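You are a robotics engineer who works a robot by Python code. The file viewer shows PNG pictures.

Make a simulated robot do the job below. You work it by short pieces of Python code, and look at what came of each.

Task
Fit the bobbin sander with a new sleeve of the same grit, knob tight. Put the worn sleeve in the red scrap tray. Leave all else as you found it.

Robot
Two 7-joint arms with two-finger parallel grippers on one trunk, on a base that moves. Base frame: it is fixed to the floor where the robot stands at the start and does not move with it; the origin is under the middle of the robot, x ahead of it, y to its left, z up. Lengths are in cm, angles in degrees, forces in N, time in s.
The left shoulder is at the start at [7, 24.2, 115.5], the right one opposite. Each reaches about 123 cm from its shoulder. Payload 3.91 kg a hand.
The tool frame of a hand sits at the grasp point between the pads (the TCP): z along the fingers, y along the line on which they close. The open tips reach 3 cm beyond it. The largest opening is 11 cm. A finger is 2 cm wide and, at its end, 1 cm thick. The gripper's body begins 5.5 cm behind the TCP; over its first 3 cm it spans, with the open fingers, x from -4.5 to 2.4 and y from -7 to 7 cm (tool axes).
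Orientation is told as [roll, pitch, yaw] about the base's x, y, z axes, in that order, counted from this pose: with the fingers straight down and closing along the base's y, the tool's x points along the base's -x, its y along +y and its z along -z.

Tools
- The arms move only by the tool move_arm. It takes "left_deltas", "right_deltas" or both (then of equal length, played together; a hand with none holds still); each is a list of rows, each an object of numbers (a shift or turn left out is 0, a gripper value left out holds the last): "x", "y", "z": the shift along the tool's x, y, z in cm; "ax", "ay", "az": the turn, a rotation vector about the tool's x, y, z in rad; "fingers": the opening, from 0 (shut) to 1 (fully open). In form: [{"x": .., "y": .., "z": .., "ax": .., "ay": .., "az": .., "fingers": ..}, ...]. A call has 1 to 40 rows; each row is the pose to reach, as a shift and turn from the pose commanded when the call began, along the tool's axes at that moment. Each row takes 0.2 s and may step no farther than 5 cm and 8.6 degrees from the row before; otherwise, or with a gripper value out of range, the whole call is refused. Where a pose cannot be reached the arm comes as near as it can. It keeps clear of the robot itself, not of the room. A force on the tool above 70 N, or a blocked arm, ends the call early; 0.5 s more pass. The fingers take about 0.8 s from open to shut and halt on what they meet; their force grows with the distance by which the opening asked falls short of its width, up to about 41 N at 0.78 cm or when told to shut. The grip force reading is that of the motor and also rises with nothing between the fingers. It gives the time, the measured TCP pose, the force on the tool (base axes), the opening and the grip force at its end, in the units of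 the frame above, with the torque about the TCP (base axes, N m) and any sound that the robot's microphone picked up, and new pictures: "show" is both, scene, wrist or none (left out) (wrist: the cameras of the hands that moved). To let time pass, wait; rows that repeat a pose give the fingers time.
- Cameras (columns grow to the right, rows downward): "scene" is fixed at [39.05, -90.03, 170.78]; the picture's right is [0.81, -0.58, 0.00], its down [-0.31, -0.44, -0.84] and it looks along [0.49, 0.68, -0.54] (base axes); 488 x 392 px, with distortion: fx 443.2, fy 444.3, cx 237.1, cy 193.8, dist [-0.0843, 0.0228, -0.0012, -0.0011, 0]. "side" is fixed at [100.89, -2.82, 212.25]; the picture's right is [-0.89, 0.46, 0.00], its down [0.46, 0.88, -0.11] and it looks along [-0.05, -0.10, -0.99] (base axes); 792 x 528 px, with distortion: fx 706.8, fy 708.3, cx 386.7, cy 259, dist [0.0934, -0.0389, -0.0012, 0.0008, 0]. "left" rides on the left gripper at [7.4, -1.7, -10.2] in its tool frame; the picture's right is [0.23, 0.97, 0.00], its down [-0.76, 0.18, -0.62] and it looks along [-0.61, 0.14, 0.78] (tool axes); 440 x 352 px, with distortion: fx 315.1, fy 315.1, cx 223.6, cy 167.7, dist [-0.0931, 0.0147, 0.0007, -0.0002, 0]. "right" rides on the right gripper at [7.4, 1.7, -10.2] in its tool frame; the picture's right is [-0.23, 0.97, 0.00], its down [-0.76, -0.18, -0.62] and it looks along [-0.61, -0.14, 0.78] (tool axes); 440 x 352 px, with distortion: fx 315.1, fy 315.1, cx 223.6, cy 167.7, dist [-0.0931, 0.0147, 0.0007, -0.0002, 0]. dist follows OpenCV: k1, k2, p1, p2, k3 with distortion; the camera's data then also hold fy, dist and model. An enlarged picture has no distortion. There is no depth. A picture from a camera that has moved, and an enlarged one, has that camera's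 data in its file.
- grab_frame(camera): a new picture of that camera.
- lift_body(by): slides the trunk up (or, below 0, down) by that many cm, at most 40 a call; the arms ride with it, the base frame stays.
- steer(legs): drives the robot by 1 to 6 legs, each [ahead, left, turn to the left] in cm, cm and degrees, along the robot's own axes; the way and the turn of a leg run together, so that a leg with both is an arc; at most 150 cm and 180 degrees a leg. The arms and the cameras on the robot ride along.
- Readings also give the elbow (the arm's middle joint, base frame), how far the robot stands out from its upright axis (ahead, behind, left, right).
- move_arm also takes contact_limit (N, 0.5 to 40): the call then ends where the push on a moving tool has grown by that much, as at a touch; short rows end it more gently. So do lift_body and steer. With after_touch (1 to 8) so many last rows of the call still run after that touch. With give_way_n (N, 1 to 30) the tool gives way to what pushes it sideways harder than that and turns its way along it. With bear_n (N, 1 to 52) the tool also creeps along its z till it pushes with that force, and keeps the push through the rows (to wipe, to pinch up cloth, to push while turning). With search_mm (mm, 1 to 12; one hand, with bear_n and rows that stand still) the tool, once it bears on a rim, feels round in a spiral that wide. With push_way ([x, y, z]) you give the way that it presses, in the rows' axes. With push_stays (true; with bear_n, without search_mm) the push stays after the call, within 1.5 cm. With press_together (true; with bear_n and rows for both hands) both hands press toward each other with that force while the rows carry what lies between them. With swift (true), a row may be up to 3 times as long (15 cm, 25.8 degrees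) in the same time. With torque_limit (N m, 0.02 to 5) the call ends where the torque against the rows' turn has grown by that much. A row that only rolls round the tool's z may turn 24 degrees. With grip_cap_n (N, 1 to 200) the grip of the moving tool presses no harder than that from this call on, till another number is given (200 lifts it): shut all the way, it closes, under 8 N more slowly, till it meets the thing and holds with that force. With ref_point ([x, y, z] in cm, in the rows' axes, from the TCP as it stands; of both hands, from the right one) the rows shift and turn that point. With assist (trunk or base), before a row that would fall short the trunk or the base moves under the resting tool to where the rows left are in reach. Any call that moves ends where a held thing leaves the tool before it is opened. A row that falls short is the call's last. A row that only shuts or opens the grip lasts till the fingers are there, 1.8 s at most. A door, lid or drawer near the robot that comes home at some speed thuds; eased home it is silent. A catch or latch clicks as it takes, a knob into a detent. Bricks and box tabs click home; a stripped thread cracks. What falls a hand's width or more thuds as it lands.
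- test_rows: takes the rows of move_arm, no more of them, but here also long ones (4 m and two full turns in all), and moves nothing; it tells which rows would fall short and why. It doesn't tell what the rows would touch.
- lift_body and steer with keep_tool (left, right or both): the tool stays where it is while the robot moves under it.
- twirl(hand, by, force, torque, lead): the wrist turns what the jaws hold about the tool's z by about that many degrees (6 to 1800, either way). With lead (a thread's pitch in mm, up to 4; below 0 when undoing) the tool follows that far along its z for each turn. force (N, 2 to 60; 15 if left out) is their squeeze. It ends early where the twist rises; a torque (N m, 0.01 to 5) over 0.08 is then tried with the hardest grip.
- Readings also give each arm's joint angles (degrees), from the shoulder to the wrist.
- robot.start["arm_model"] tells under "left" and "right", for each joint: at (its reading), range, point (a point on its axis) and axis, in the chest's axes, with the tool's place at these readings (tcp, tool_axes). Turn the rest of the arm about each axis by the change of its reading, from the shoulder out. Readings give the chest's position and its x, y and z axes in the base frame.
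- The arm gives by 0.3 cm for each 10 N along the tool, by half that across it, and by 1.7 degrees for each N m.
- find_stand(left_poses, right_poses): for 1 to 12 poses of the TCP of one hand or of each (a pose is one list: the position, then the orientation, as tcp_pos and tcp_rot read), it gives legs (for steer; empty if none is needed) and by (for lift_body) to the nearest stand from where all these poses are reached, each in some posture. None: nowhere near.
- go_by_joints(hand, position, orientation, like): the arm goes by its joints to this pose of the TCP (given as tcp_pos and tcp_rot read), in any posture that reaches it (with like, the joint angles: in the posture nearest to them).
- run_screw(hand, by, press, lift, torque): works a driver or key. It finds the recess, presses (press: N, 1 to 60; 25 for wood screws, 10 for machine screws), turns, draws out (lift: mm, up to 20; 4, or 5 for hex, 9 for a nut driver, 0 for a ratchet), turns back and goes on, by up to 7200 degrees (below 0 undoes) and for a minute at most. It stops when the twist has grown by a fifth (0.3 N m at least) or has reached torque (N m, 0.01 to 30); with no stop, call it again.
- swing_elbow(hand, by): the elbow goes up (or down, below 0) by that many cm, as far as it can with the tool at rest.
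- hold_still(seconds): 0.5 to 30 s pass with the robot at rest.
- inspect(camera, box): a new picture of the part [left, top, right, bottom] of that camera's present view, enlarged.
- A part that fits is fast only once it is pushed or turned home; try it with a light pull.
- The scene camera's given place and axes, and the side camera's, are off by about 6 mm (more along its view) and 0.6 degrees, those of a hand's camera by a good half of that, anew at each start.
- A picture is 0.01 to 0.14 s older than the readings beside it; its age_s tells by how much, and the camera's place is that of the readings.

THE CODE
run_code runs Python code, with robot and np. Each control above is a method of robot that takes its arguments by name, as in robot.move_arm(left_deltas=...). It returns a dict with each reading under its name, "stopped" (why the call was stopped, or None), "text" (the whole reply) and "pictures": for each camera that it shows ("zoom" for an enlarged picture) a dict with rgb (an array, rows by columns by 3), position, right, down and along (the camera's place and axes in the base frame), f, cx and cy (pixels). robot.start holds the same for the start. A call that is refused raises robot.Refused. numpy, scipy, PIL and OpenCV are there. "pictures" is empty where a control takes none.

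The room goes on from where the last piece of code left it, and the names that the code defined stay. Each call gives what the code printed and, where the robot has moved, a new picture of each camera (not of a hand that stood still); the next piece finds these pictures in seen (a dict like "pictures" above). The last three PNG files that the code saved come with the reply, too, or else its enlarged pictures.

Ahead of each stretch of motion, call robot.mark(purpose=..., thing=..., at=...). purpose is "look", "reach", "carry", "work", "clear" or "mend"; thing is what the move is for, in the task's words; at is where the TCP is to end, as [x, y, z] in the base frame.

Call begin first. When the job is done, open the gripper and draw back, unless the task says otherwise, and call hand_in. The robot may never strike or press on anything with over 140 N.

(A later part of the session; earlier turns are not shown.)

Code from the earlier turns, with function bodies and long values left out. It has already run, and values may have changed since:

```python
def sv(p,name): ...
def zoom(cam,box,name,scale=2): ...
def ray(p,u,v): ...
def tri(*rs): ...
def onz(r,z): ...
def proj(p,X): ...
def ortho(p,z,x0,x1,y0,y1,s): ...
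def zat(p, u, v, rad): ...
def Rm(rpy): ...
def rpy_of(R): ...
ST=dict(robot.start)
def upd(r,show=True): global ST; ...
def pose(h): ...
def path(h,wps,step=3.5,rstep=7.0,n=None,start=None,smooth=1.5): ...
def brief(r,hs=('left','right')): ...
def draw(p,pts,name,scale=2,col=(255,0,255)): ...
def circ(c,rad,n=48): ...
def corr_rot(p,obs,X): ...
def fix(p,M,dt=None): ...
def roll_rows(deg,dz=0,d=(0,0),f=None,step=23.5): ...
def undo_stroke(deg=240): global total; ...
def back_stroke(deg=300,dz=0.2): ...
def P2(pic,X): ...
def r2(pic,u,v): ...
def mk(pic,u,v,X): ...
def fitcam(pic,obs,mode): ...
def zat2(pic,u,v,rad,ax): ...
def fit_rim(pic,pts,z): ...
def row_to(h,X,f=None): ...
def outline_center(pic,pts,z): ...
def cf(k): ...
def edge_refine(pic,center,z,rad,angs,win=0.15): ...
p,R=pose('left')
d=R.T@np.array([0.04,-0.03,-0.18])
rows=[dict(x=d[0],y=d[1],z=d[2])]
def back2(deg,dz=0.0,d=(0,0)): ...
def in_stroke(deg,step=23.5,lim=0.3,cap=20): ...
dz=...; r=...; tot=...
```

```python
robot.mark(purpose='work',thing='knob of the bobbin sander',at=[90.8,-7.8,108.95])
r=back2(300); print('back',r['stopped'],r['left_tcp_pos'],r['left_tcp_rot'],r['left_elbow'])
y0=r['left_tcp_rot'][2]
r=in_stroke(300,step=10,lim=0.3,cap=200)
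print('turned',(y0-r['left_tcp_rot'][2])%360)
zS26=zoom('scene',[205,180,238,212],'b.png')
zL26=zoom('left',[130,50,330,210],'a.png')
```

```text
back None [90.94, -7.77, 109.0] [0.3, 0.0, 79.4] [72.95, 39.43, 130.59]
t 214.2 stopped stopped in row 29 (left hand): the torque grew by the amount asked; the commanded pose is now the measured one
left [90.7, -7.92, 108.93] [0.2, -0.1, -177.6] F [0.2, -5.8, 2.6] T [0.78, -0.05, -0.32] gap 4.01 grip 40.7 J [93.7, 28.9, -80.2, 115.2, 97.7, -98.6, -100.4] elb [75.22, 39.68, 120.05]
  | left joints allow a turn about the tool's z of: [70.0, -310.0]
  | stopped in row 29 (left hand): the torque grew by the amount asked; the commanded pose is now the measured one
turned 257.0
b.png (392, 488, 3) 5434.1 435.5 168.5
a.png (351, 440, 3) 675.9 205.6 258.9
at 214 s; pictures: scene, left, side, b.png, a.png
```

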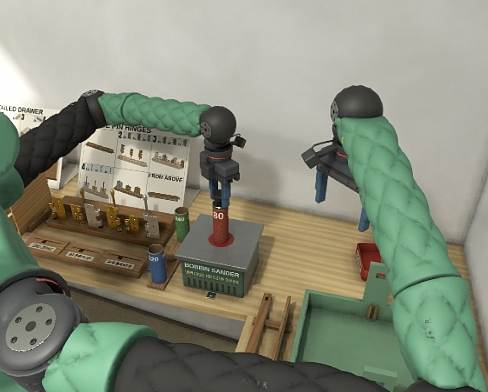

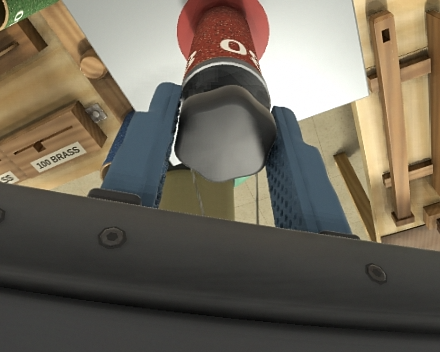

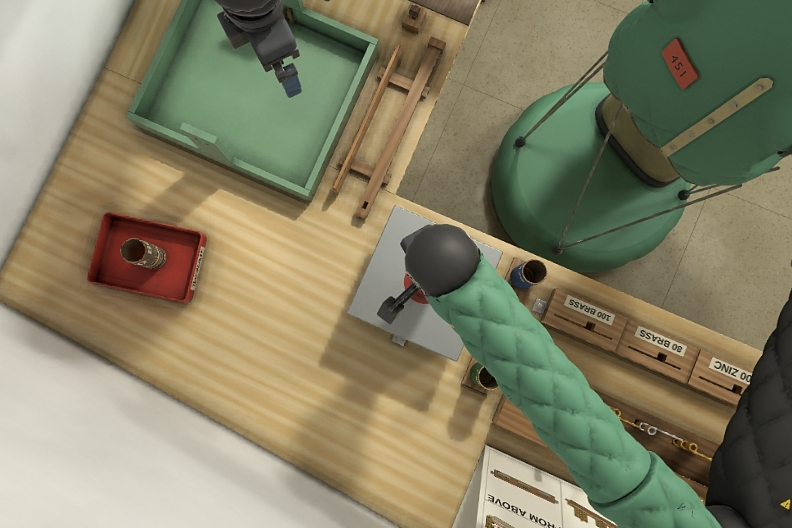

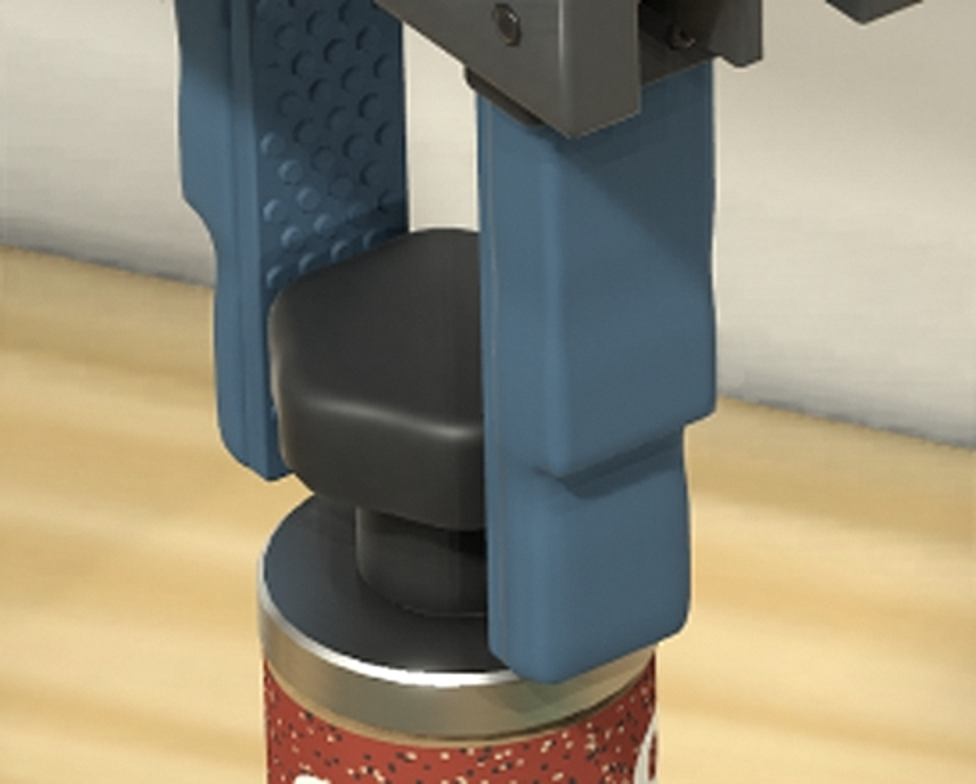

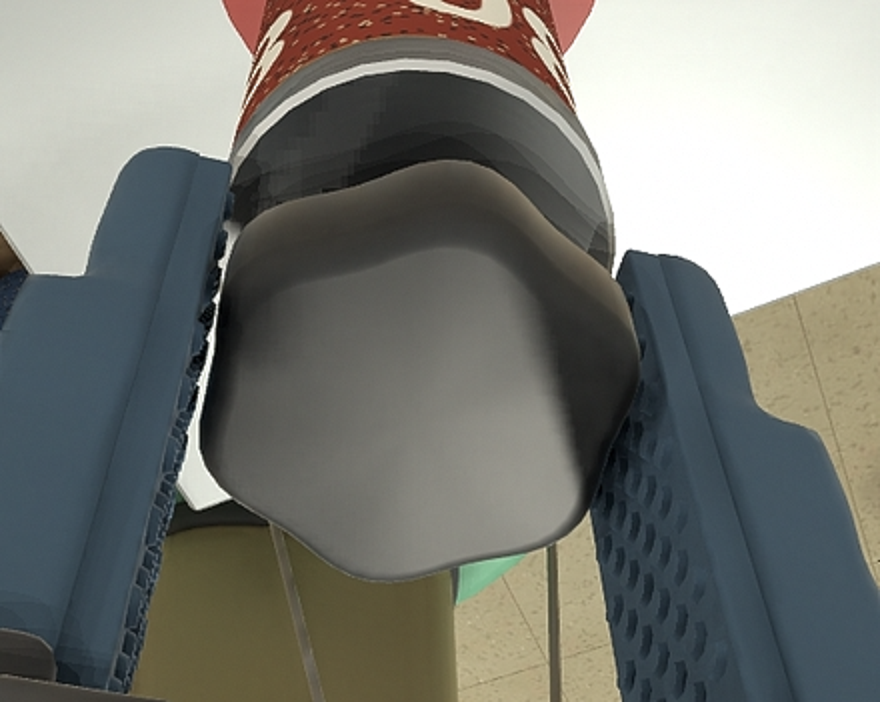

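```python
y0=ST['left_tcp_rot'][2]
rows=[dict(az=float(np.radians(a)),z=0.15*a/360) for a in np.arange(1,31)*1.5]
r=upd(robot.move_arm(left_deltas=rows,torque_limit=1.15),False); brief(r,['left'])
print('turned',(y0-r['left_tcp_rot'][2])%360)
zL27=zoom('left',[130,50,330,210],'a.png')
zS27=zoom('scene',[205,180,238,212],'b.png')
```

```text
t 223.6 stopped None
left [90.72, -7.87, 108.89] [0.5, -0.2, 139.5] F [0.9, 0.5, 0.2] T [0.02, -0.02, 0.91] gap 4.01 grip 40.8 J [92.5, 28.6, -78.4, 114.9, 97.4, -100.3, -143.2] elb [75.15, 39.24, 119.19]
  | left joints allow a turn about the tool's z of: [20.0, -320.0]
turned 42.89999999999998
a.png (351, 440, 3) 675.9 205.6 258.9
b.png (392, 488, 3) 5434.1 435.5 168.5
at 224 s; pictures: scene, left, side, a.png, b.png
```

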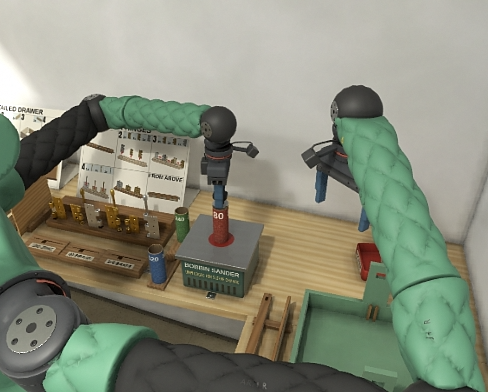

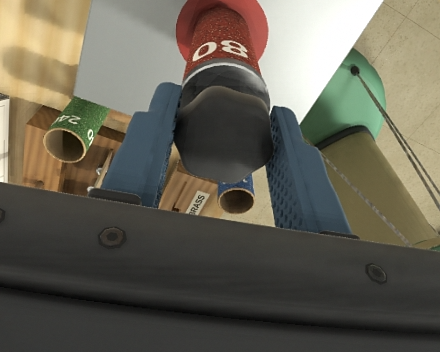

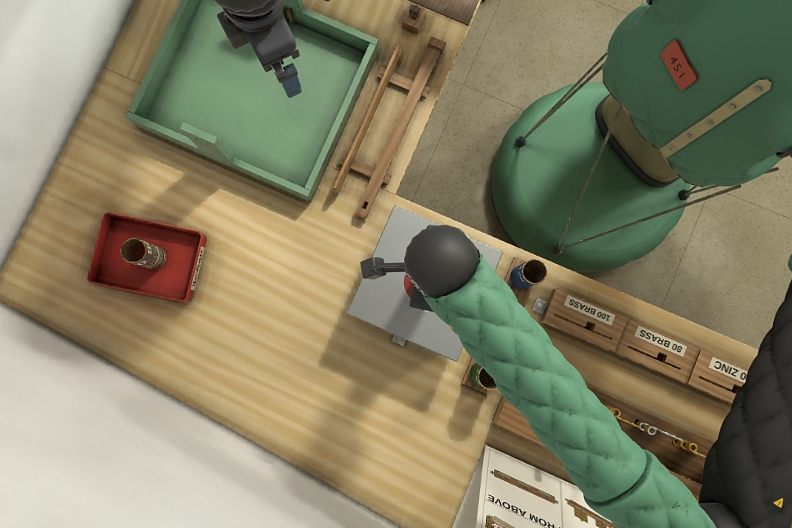

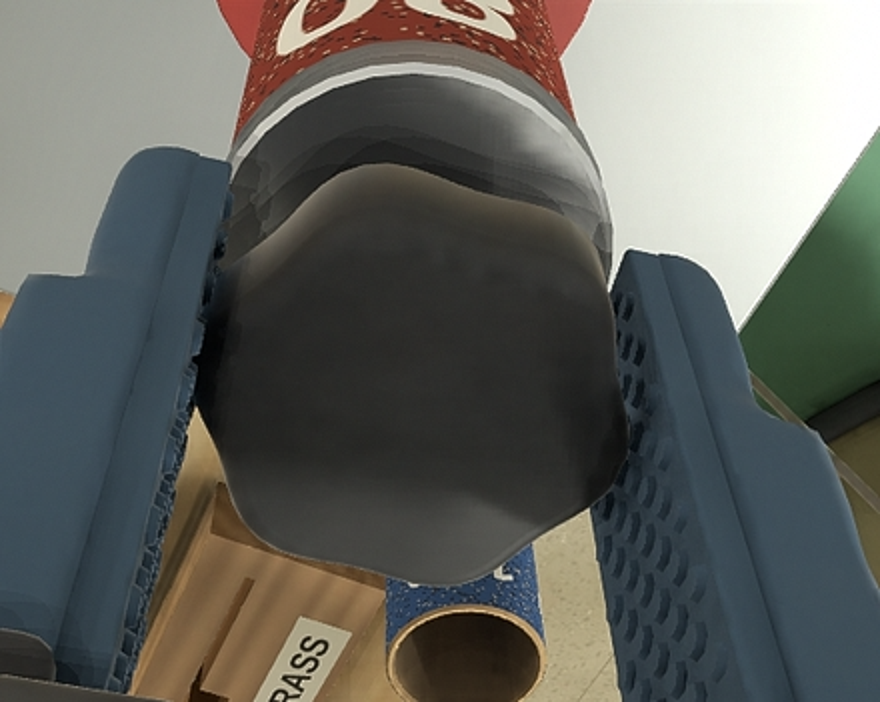

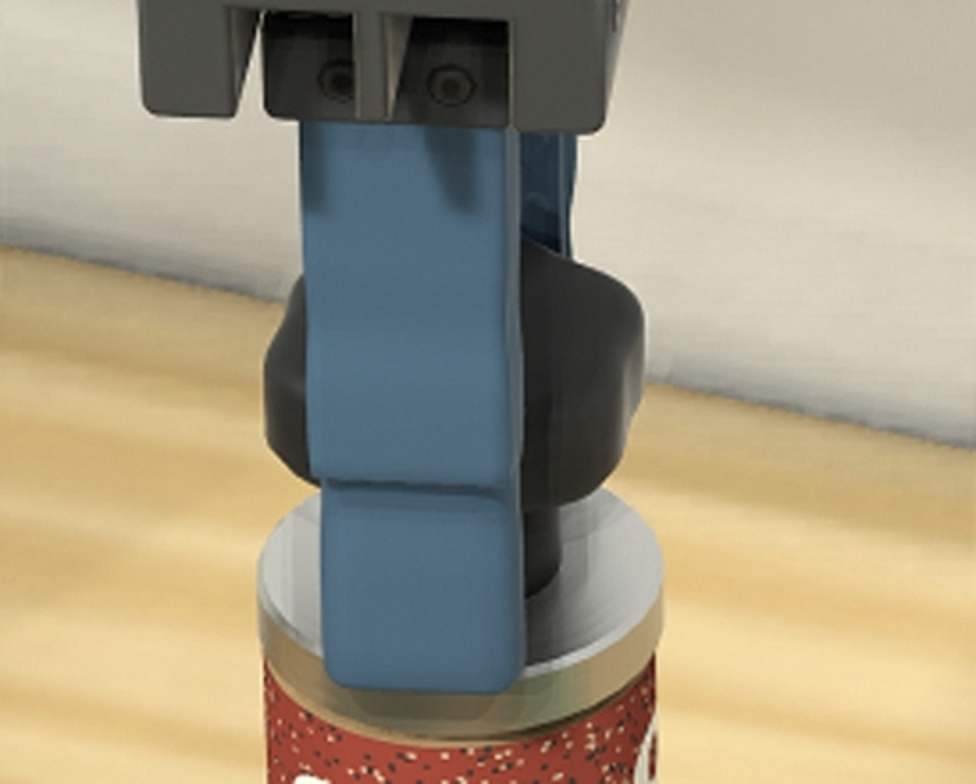

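```python
robot.mark(purpose='clear',thing='knob of the bobbin sander',at=[80,12,122])
r=upd(robot.move_arm(left_deltas=[dict(fingers=0.6)]),False)
rows=path('left',[([90.75,-7.85,115.5],None,0.75),([80,12,122],[0,0,165],1.0)],step=3.5,smooth=0.8)
t=robot.test_rows(left_deltas=rows)['text']; print(t)
if 'every row' in t:
    r=upd(robot.move_arm(left_deltas=rows),False); brief(r)
zE1=zoom('scene',[182,183,262,253],'a.png')
zE2=zoom('side',[60,170,570,420],'b.png',1)
zE3=zoom('side',[385,240,545,350],'c.png',1)
```

```text
every row is in reach
t 226.8 stopped None
left [79.97, 11.89, 122.1] [-0.1, 0.1, 164.6] F [-0.1, 0.0, 0.0] T [0.0, 0.0, 0.01] gap 10.8 grip 0.1 J [108.2, 53.0, -78.7, 125.5, 113.9, -103.9, -128.6] elb [56.97, 54.76, 127.9]
right [96.78, -43.12, 122.91] [0.1, 0.1, -0.5] F [0.1, 0.8, -0.6] T [0.0, 0.01, -0.01] gap 10.86 grip 0.1 J [106.1, 66.5, -78.8, 114.7, -72.6, 110.2, -117.7] elb [70.69, -82.29, 123.83]
  | left joints allow a turn about the tool's z of: [40.0, -320.0]
a.png (392, 488, 3) 2477.4 328.6 60.3
b.png (524, 792, 3) 1111.9 505.5 205.6
c.png (524, 792, 3) 3376.7 23.8 90.3
at 227 s; pictures: scene, left, side, a.png, b.png, c.png
```

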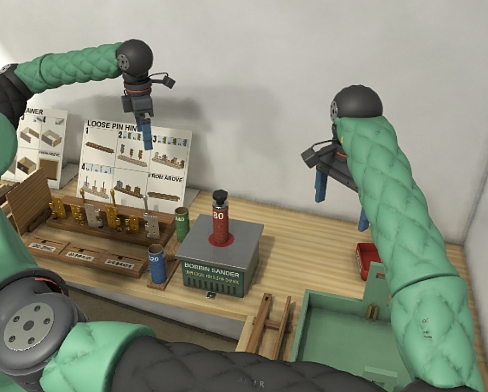

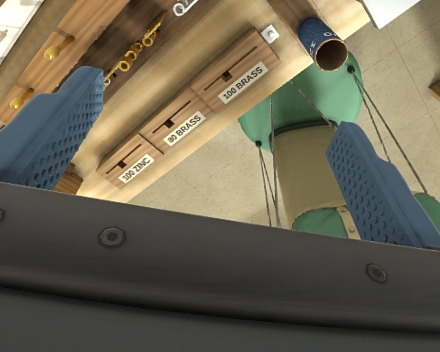

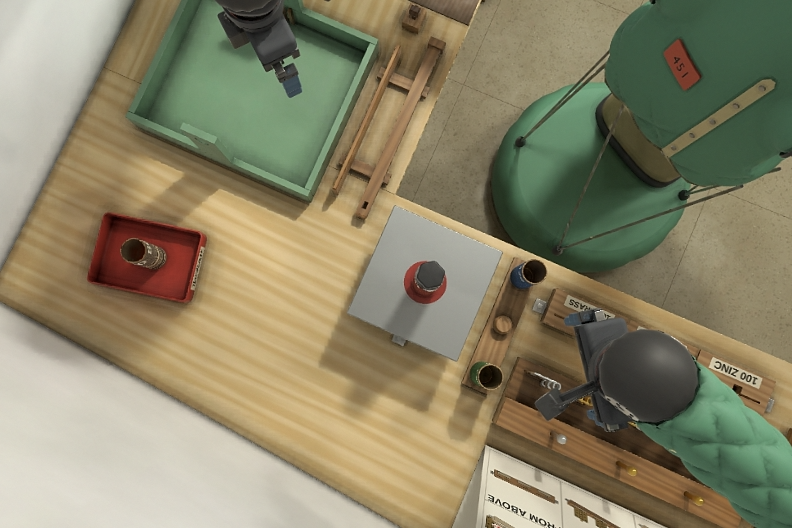

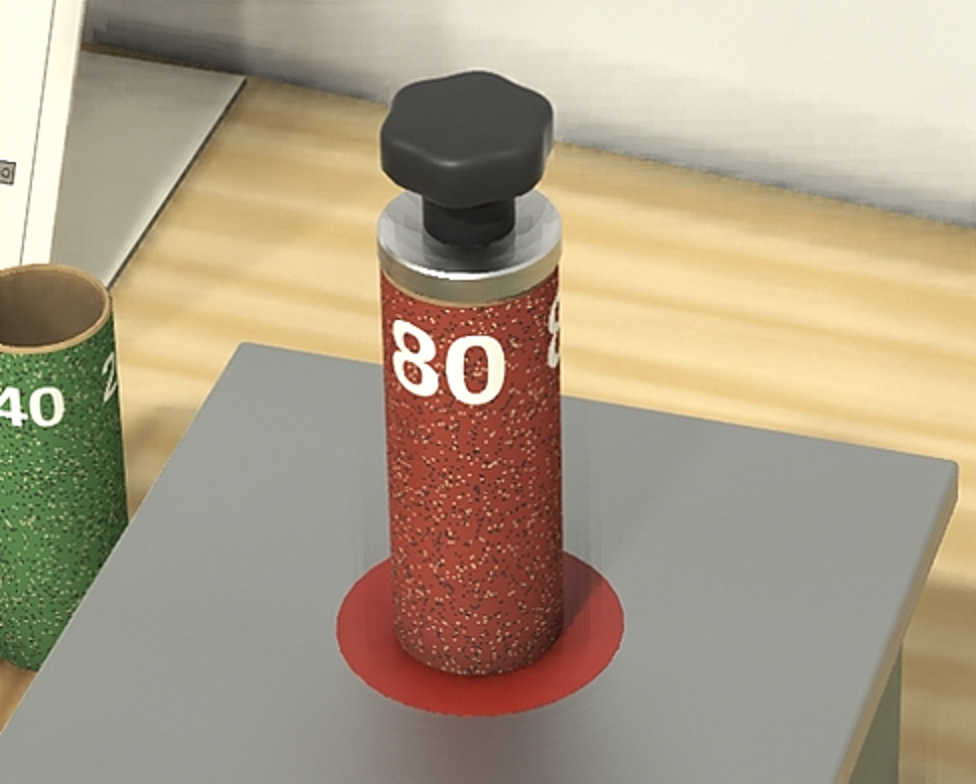

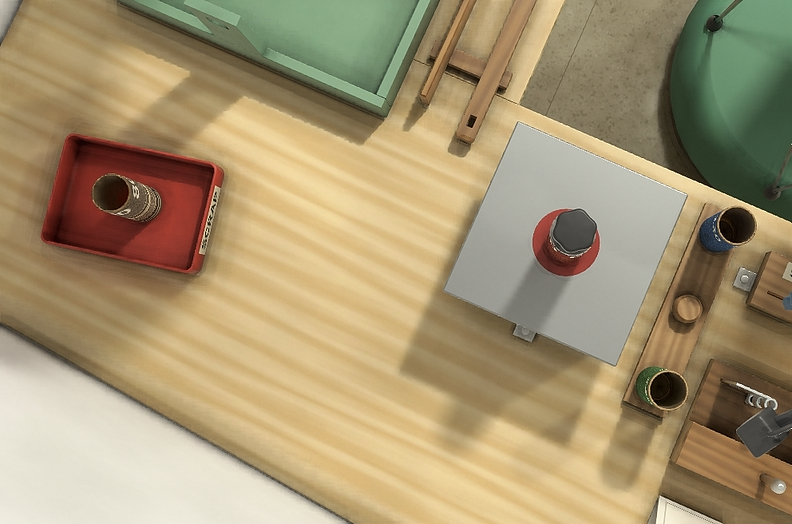

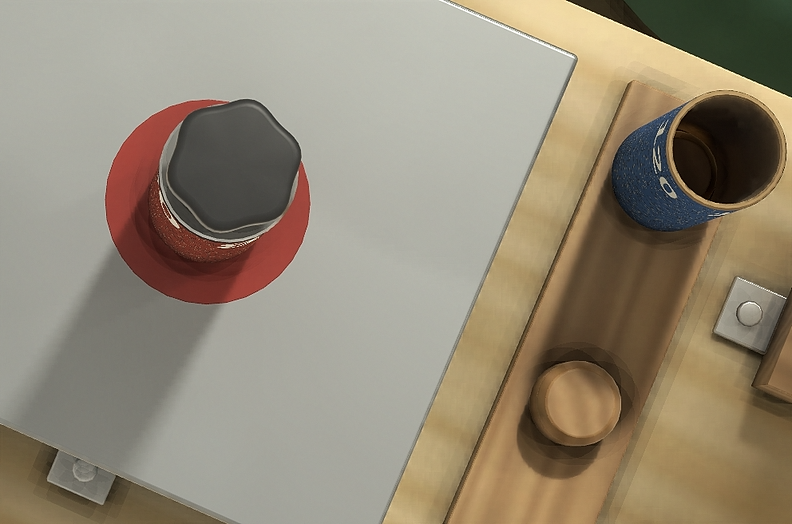

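Request:
hand_in()

```text
Handed in.
```

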